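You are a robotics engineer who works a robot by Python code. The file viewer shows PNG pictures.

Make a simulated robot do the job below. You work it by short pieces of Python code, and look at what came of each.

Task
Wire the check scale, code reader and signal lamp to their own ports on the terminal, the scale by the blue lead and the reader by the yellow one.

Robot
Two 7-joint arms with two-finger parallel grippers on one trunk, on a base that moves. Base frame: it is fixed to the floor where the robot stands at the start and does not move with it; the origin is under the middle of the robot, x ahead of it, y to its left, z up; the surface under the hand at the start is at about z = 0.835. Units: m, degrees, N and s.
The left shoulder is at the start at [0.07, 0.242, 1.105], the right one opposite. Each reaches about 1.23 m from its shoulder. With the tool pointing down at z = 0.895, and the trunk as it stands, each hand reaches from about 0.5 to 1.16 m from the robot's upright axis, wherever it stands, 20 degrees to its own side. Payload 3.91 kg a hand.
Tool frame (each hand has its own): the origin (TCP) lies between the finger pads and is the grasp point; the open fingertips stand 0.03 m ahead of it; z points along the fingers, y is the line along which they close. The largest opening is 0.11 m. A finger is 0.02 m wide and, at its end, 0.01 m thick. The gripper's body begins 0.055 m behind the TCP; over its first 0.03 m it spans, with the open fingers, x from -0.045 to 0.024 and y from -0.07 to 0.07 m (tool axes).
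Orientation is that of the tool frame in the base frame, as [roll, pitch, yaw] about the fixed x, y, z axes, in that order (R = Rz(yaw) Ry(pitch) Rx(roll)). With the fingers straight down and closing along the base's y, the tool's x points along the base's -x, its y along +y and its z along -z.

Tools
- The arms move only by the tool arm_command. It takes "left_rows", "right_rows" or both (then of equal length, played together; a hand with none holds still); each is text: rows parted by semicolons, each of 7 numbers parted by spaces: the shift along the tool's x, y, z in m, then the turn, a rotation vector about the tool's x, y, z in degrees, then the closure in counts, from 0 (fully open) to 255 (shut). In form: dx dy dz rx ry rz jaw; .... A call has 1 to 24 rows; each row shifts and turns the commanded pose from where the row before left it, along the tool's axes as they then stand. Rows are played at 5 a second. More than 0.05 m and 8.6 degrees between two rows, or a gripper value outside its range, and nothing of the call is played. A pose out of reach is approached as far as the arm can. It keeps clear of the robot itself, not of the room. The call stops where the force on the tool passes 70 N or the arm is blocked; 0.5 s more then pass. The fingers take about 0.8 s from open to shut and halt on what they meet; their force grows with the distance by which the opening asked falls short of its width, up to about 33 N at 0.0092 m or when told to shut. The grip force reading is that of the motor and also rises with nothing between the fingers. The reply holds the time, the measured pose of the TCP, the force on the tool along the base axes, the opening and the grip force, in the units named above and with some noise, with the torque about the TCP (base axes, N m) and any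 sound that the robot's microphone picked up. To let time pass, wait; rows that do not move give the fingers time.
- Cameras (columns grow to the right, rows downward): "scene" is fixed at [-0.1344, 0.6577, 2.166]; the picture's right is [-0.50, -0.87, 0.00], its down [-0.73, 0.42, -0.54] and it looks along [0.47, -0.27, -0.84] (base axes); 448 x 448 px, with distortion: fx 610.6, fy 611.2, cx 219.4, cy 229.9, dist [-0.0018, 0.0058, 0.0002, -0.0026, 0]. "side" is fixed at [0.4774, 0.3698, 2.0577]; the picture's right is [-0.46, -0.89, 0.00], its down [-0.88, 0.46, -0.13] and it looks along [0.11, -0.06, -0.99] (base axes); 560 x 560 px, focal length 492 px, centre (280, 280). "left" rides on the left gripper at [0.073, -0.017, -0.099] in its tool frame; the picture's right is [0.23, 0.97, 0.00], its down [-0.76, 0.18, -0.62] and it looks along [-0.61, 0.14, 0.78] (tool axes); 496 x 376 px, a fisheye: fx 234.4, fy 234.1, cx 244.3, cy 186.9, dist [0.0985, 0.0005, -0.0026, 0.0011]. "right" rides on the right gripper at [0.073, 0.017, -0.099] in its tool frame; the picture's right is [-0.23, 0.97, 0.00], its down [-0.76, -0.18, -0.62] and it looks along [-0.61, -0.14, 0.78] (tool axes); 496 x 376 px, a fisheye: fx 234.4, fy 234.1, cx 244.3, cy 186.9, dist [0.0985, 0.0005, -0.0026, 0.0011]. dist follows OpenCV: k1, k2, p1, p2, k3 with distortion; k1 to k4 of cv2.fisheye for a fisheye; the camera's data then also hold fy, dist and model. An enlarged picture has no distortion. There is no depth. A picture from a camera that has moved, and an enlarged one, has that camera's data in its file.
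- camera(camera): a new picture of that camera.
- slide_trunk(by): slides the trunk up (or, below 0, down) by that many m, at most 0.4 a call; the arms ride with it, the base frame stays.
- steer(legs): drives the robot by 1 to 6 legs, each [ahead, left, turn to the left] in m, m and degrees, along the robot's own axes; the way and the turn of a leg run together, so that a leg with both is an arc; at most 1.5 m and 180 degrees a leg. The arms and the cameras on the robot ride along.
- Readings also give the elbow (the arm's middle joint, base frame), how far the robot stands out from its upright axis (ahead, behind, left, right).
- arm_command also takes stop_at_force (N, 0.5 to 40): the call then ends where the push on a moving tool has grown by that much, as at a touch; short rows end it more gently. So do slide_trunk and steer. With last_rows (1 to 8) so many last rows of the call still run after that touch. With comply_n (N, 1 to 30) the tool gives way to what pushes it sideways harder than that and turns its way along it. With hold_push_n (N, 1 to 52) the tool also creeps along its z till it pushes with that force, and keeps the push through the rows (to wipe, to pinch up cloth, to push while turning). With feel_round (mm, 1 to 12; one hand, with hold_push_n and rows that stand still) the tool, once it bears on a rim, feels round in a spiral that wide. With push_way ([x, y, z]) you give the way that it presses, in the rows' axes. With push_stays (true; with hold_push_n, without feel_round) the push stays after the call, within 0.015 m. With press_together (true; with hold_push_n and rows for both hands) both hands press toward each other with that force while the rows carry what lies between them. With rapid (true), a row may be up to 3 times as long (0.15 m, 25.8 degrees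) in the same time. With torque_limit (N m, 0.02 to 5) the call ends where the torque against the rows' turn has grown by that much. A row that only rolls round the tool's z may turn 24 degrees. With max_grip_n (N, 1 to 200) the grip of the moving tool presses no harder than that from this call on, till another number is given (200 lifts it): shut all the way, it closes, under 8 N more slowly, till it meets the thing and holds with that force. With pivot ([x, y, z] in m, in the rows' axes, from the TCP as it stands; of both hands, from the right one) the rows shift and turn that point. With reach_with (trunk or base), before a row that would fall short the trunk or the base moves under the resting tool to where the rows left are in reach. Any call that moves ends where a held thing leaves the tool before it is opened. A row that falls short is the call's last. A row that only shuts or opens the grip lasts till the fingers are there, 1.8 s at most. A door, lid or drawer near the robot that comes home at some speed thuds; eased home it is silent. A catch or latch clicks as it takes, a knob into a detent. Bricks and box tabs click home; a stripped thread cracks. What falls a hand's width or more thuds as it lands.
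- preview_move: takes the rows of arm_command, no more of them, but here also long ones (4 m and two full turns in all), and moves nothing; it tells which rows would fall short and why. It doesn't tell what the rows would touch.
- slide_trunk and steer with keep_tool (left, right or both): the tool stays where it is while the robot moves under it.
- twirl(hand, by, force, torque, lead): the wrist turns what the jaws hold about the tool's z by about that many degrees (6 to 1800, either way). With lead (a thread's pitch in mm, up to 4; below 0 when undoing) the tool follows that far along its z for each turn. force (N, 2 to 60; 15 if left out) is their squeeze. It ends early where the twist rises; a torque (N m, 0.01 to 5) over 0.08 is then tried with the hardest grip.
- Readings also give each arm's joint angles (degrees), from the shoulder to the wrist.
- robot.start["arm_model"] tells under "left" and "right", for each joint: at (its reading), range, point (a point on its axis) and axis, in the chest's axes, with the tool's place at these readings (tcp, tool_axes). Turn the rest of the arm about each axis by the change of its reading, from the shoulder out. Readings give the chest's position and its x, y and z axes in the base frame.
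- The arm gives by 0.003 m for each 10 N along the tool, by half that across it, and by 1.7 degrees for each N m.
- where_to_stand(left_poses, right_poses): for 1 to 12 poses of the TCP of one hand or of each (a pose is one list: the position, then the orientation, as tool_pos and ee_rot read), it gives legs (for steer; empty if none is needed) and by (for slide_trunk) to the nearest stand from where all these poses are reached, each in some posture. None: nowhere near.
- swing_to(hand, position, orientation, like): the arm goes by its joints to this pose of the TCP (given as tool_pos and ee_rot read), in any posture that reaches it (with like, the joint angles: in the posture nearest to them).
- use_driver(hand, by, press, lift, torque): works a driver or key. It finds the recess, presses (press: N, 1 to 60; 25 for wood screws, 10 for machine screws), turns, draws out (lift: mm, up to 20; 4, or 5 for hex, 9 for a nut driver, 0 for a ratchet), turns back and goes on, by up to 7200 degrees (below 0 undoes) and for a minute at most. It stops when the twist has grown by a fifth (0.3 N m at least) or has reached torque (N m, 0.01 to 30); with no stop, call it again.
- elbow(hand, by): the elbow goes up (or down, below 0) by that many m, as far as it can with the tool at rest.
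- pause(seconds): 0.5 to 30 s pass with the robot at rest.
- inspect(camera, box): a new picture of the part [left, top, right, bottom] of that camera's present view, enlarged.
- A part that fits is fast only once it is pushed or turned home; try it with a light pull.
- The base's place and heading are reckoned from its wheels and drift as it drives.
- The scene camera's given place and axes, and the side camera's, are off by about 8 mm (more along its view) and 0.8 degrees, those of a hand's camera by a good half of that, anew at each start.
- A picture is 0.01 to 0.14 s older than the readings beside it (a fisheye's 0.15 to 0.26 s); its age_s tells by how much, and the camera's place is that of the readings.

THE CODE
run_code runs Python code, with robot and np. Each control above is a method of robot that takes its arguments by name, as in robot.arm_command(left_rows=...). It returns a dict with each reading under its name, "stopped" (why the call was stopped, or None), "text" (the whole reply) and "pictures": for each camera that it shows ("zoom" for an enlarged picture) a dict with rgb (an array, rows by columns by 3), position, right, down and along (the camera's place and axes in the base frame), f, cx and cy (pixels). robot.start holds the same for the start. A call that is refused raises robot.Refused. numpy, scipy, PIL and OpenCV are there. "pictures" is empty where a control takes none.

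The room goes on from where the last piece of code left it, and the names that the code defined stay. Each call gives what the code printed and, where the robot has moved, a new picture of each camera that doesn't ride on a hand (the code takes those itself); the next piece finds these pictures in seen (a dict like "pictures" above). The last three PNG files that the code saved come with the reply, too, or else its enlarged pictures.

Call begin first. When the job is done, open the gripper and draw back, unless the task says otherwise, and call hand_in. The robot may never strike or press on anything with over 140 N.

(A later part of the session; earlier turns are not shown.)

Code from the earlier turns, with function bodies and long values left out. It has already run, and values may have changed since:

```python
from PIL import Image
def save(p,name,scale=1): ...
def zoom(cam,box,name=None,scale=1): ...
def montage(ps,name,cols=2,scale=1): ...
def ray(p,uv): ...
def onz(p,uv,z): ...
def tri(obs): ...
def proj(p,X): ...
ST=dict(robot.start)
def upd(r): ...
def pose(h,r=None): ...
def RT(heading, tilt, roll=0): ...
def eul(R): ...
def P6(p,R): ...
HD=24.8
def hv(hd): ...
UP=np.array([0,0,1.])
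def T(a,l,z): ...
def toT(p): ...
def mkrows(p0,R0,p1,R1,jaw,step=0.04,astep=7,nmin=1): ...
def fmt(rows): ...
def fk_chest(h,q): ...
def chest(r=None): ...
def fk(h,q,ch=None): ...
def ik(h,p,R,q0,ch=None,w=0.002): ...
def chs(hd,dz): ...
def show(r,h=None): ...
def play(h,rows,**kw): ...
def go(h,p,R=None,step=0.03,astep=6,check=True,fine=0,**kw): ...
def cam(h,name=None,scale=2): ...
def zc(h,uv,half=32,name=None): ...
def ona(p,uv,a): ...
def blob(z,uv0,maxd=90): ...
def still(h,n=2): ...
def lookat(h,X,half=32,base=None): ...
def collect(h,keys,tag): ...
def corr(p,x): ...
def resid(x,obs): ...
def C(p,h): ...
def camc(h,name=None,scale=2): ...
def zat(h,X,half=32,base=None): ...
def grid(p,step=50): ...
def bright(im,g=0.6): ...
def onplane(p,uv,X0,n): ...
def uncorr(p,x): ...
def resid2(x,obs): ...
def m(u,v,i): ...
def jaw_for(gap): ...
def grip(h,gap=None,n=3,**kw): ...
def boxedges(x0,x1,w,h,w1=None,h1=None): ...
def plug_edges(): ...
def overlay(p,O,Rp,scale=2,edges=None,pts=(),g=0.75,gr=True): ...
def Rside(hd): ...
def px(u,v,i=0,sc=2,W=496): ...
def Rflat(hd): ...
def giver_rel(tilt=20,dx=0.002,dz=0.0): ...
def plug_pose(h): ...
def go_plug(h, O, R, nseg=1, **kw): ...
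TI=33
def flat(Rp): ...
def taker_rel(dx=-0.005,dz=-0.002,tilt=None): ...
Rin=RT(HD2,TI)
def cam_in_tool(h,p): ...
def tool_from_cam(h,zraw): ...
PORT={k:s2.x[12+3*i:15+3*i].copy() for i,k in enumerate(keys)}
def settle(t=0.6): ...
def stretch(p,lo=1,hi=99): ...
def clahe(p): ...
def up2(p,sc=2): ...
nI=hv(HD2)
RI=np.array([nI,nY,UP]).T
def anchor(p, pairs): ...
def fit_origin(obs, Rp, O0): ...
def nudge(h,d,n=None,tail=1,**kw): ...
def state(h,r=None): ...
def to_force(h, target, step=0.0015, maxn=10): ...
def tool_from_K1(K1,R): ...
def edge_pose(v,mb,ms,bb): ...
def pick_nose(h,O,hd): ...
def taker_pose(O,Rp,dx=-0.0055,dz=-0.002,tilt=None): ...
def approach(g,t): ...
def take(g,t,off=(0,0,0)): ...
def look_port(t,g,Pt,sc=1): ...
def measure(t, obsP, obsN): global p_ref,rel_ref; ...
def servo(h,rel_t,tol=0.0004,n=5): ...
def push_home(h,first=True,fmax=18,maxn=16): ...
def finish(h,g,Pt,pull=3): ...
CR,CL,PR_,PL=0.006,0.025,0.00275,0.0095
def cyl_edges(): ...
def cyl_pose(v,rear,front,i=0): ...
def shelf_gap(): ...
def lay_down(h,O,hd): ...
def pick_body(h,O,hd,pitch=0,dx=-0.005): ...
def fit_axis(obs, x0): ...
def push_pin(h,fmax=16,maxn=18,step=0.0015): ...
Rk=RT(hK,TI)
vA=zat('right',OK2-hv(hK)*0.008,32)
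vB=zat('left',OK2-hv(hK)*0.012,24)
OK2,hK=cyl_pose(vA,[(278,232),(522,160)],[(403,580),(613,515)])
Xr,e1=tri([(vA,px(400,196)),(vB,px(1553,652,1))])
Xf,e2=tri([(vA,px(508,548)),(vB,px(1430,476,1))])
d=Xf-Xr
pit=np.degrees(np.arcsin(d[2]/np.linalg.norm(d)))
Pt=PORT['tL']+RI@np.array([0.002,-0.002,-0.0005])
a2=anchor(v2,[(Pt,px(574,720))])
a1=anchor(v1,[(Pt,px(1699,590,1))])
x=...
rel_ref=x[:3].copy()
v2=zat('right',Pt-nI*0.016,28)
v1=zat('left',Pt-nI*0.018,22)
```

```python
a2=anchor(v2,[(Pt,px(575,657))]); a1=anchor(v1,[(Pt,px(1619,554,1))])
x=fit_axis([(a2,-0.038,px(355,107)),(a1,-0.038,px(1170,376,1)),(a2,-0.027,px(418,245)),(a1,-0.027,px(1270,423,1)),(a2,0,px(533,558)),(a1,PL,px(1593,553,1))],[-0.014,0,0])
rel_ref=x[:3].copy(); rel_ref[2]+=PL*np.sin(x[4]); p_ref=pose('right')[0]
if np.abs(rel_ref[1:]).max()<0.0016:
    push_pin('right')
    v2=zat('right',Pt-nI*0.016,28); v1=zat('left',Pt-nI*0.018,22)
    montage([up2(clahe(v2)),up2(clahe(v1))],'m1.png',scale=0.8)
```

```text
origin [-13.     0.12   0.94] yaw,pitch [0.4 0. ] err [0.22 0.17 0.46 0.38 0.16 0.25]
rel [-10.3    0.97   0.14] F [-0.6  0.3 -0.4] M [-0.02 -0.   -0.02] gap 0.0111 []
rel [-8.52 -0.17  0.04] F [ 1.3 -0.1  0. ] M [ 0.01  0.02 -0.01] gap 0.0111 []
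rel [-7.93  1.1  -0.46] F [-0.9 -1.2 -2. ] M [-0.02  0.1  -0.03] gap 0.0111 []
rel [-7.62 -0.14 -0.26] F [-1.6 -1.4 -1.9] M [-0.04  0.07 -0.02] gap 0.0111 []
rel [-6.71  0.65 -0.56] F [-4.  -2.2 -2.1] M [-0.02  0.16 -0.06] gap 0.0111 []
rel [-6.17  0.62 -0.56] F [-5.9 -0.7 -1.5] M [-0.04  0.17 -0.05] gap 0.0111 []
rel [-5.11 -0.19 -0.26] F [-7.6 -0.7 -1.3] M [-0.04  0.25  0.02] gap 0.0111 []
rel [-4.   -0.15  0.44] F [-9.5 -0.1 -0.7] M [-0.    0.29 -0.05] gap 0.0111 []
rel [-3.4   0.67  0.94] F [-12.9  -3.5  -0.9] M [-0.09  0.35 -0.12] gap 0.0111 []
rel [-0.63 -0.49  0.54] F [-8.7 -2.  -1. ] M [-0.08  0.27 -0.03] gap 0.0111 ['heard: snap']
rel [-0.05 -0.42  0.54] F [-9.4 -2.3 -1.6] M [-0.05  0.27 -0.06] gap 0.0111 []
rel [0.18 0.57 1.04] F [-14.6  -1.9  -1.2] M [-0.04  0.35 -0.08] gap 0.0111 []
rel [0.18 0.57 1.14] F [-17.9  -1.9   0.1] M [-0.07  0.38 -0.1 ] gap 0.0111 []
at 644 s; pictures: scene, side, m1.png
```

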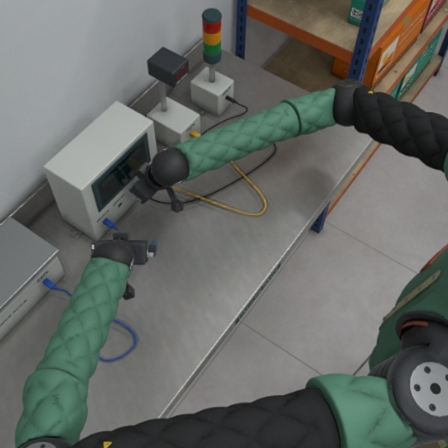

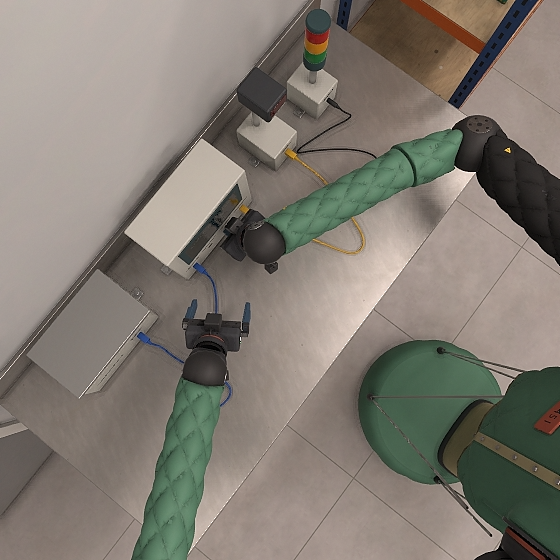

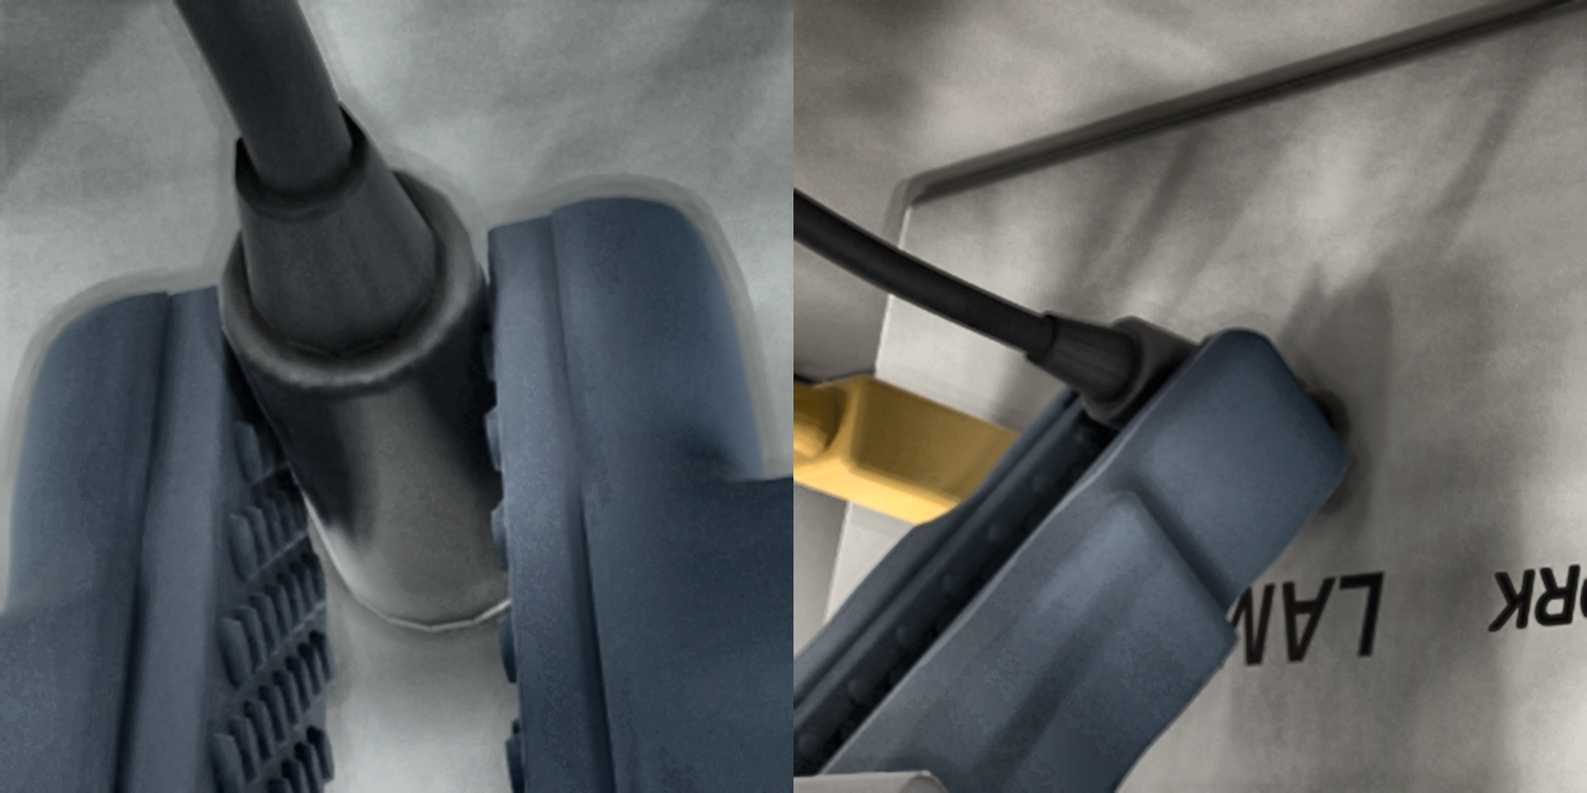

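```python
finish('right','left',Pt,pull=2); shelf_gap()
```

```text
rel [0.09 0.61 0.94] F [-14.9  -2.4   0.5] M [-0.04  0.33 -0.09] gap 0.0111 []
rel [0.05 0.52 0.84] F [-7.7  0.  -0.4] M [-0.03  0.17 -0.02] gap 0.0111 []
rel [-0.08  0.47  0.74] F [-3.3 -0.4  0.4] M [-0.02  0.08 -0.02] gap 0.0111 []
rel [-0.21  0.42  0.54] F [2.1 0.6 1.3] M [ 0.02 -0.07  0.03] gap 0.0111 []
rel [-0.12  0.38  0.64] F [-2.   2.1 -0.2] M [0.02 0.05 0.06] gap 0.0111 []
rel [-0.12  0.38  0.74] F [-5.8  0.7  1.7] M [0.05 0.1  0.02] gap 0.0111 []
rel [0.1  0.39 0.94] F [-11.6   1.   -1.4] M [0.05 0.27 0.04] gap 0.0111 []
rel [0.01 0.43 0.74] F [-7.   1.1  0.7] M [ 0.    0.13 -0.01] gap 0.0111 []
rel [-0.12  0.38  0.64] F [-3.   0.8  1.3] M [0.03 0.04 0.05] gap 0.0111 []
rel [ 1.25 -0.47 -1.26] F [0.2 0.2 0. ] M [ 0.01 -0.04  0.  ] gap 0.0282 []
elbow [ 0.521 -0.473  1.068] axis-to-shelf 0.219
at 656 s; pictures: scene, side, m1.png
```

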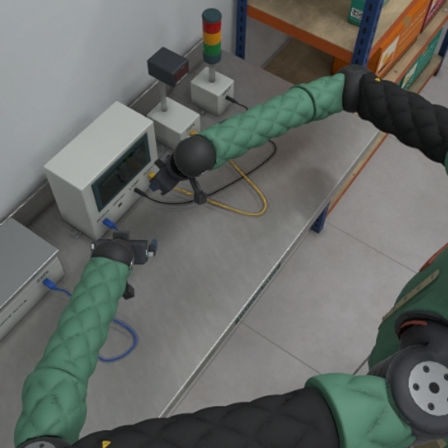

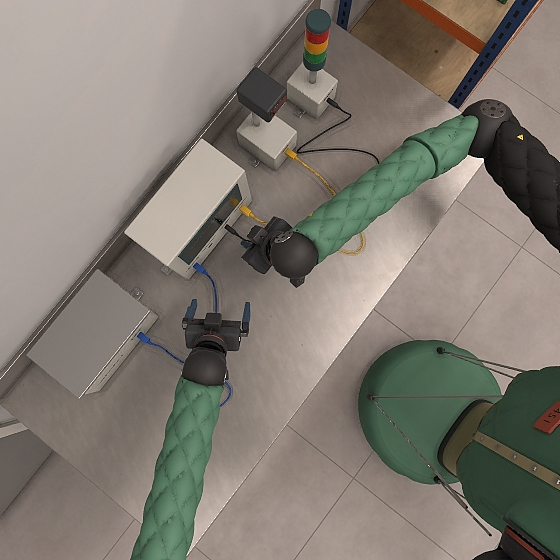

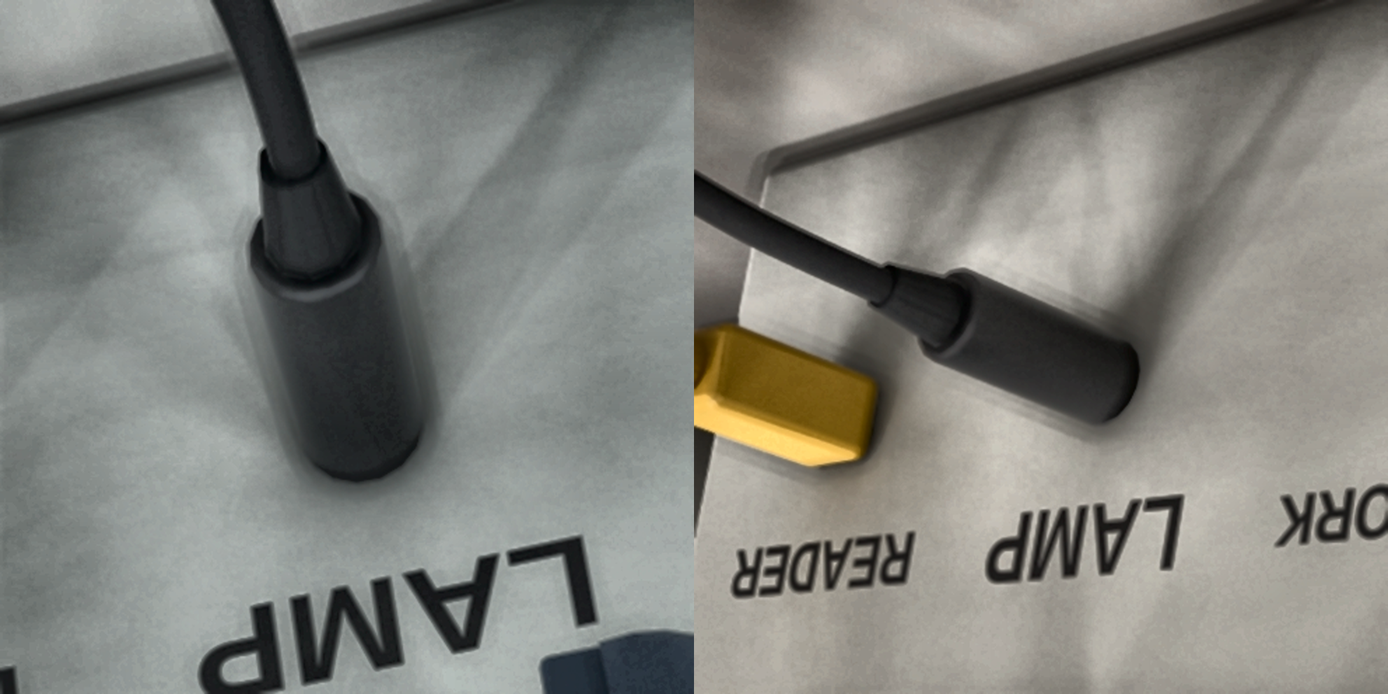

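```python
go('right',T(0.66,-0.10,1.08),RT(HD,TI)); grip('right',0.11)
go('right',T(0.56,-0.36,1.18),RT(HD,25)); shelf_gap()
go('left',T(0.68,0.26,1.08),RT(HD-30,35))
go('left',T(0.56,0.50,1.18),RT(HD,25))
r=settle(3); show(r); print([l for l in r['text'].split('\n') if 'heard' in l])
zs=[]
for uv in[(143,338),(199,268),(229,228),(244,210),(290,153),(331,102)]:
    zs.append(bright(zc('side',uv,18),0.7))
montage(zs,'m1.png',cols=3)
save(zoom('scene',[20,60,330,370]),'z.png',2)
```

```text
elbow [ 0.209 -0.765  1.224] axis-to-shelf 0.274
left T [0.5599 0.4995 1.1779] rot [-179.8, 25.2, -154.9] F [0.1, -0.4, -0.6] M [0.0, -0.02, -0.01] gap 0.1098 0.0 q [123.8, 94.2, -109.6, 132.7, 81.9, -82.3, 39.7]
right T [ 0.5586 -0.3583  1.1799] rot [-179.6, 25.1, -155.3] F [0.0, -1.1, -0.6] M [-0.03, 0.03, -0.03] gap 0.1099 0.1 q [66.8, 77.4, -50.5, 139.7, 77.4, -91.9, 58.5]
[]
at 670 s; pictures: scene, side, m1.png, z.png
```

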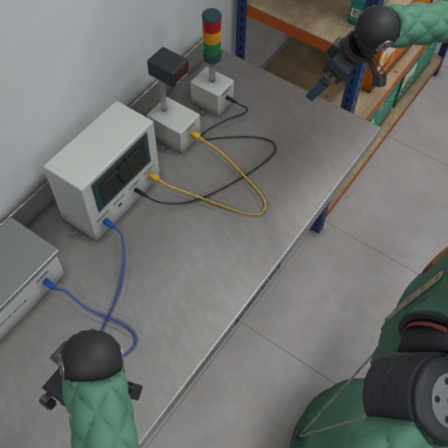

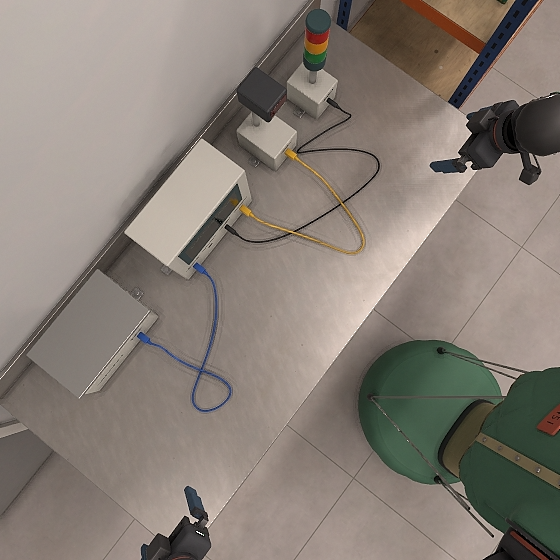

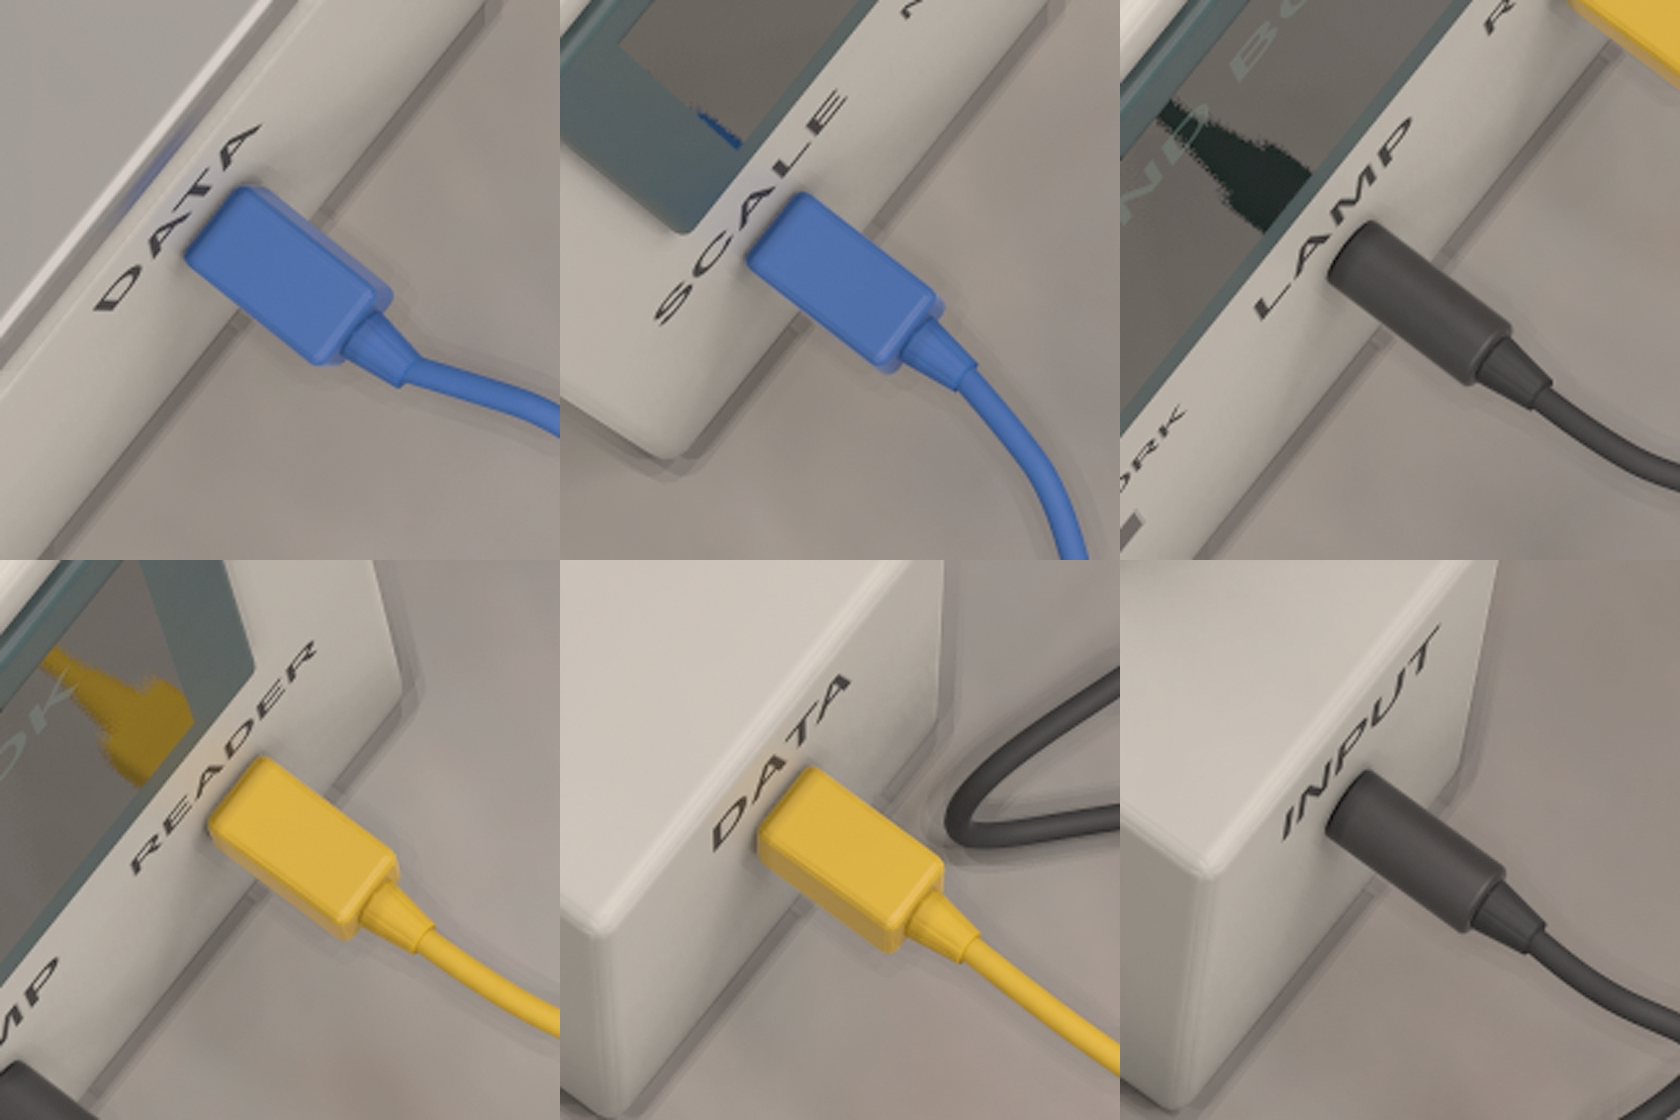

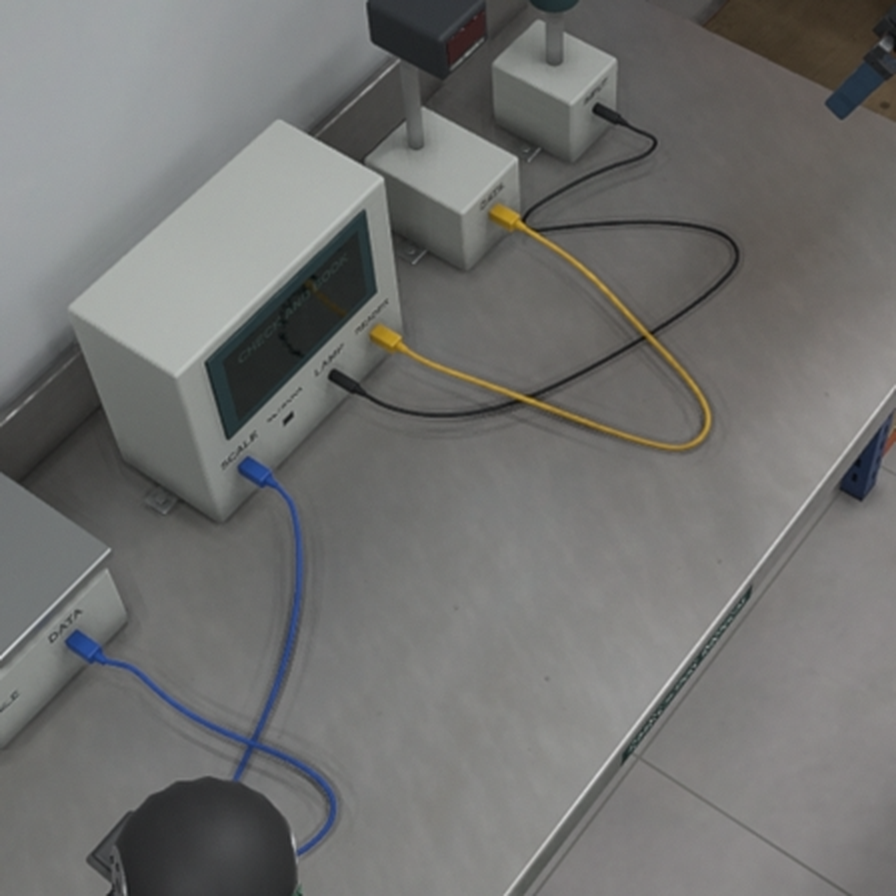

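```python
z=zoom('scene',[222,252,297,327]); im=Image.fromarray(bright(z)).resize((896,896),Image.LANCZOS).rotate(-52); im.save('z.png')
```

```text
at 670 s; pictures: z.png
```

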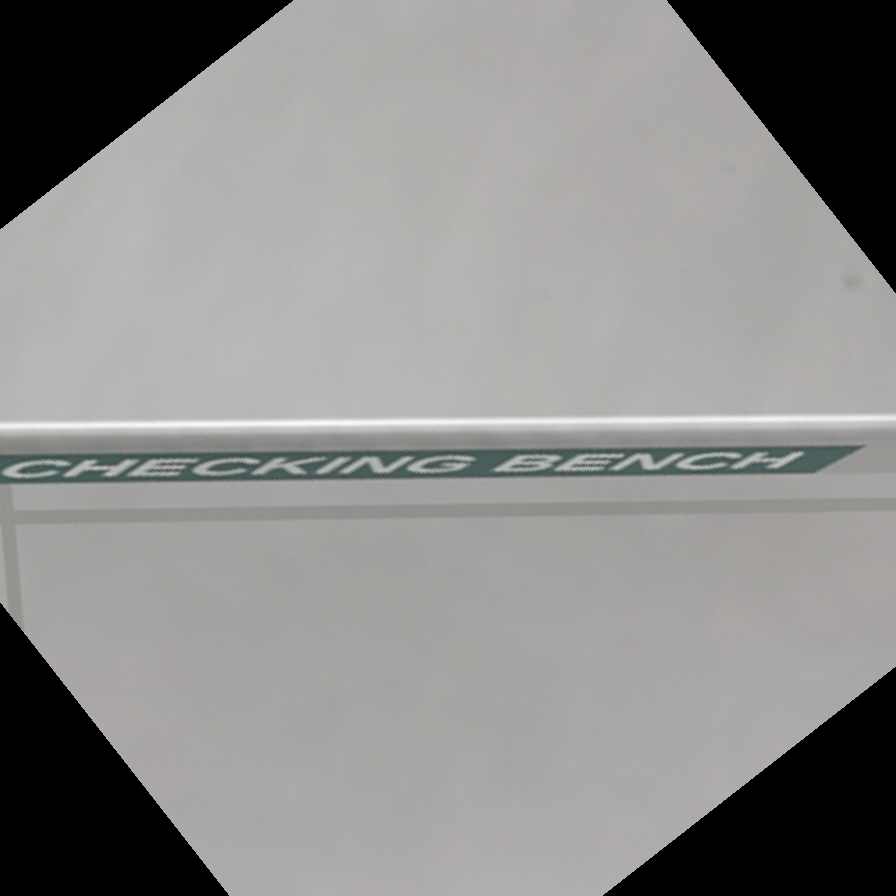

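Request:
hand_in()

```text
Handed in.
```

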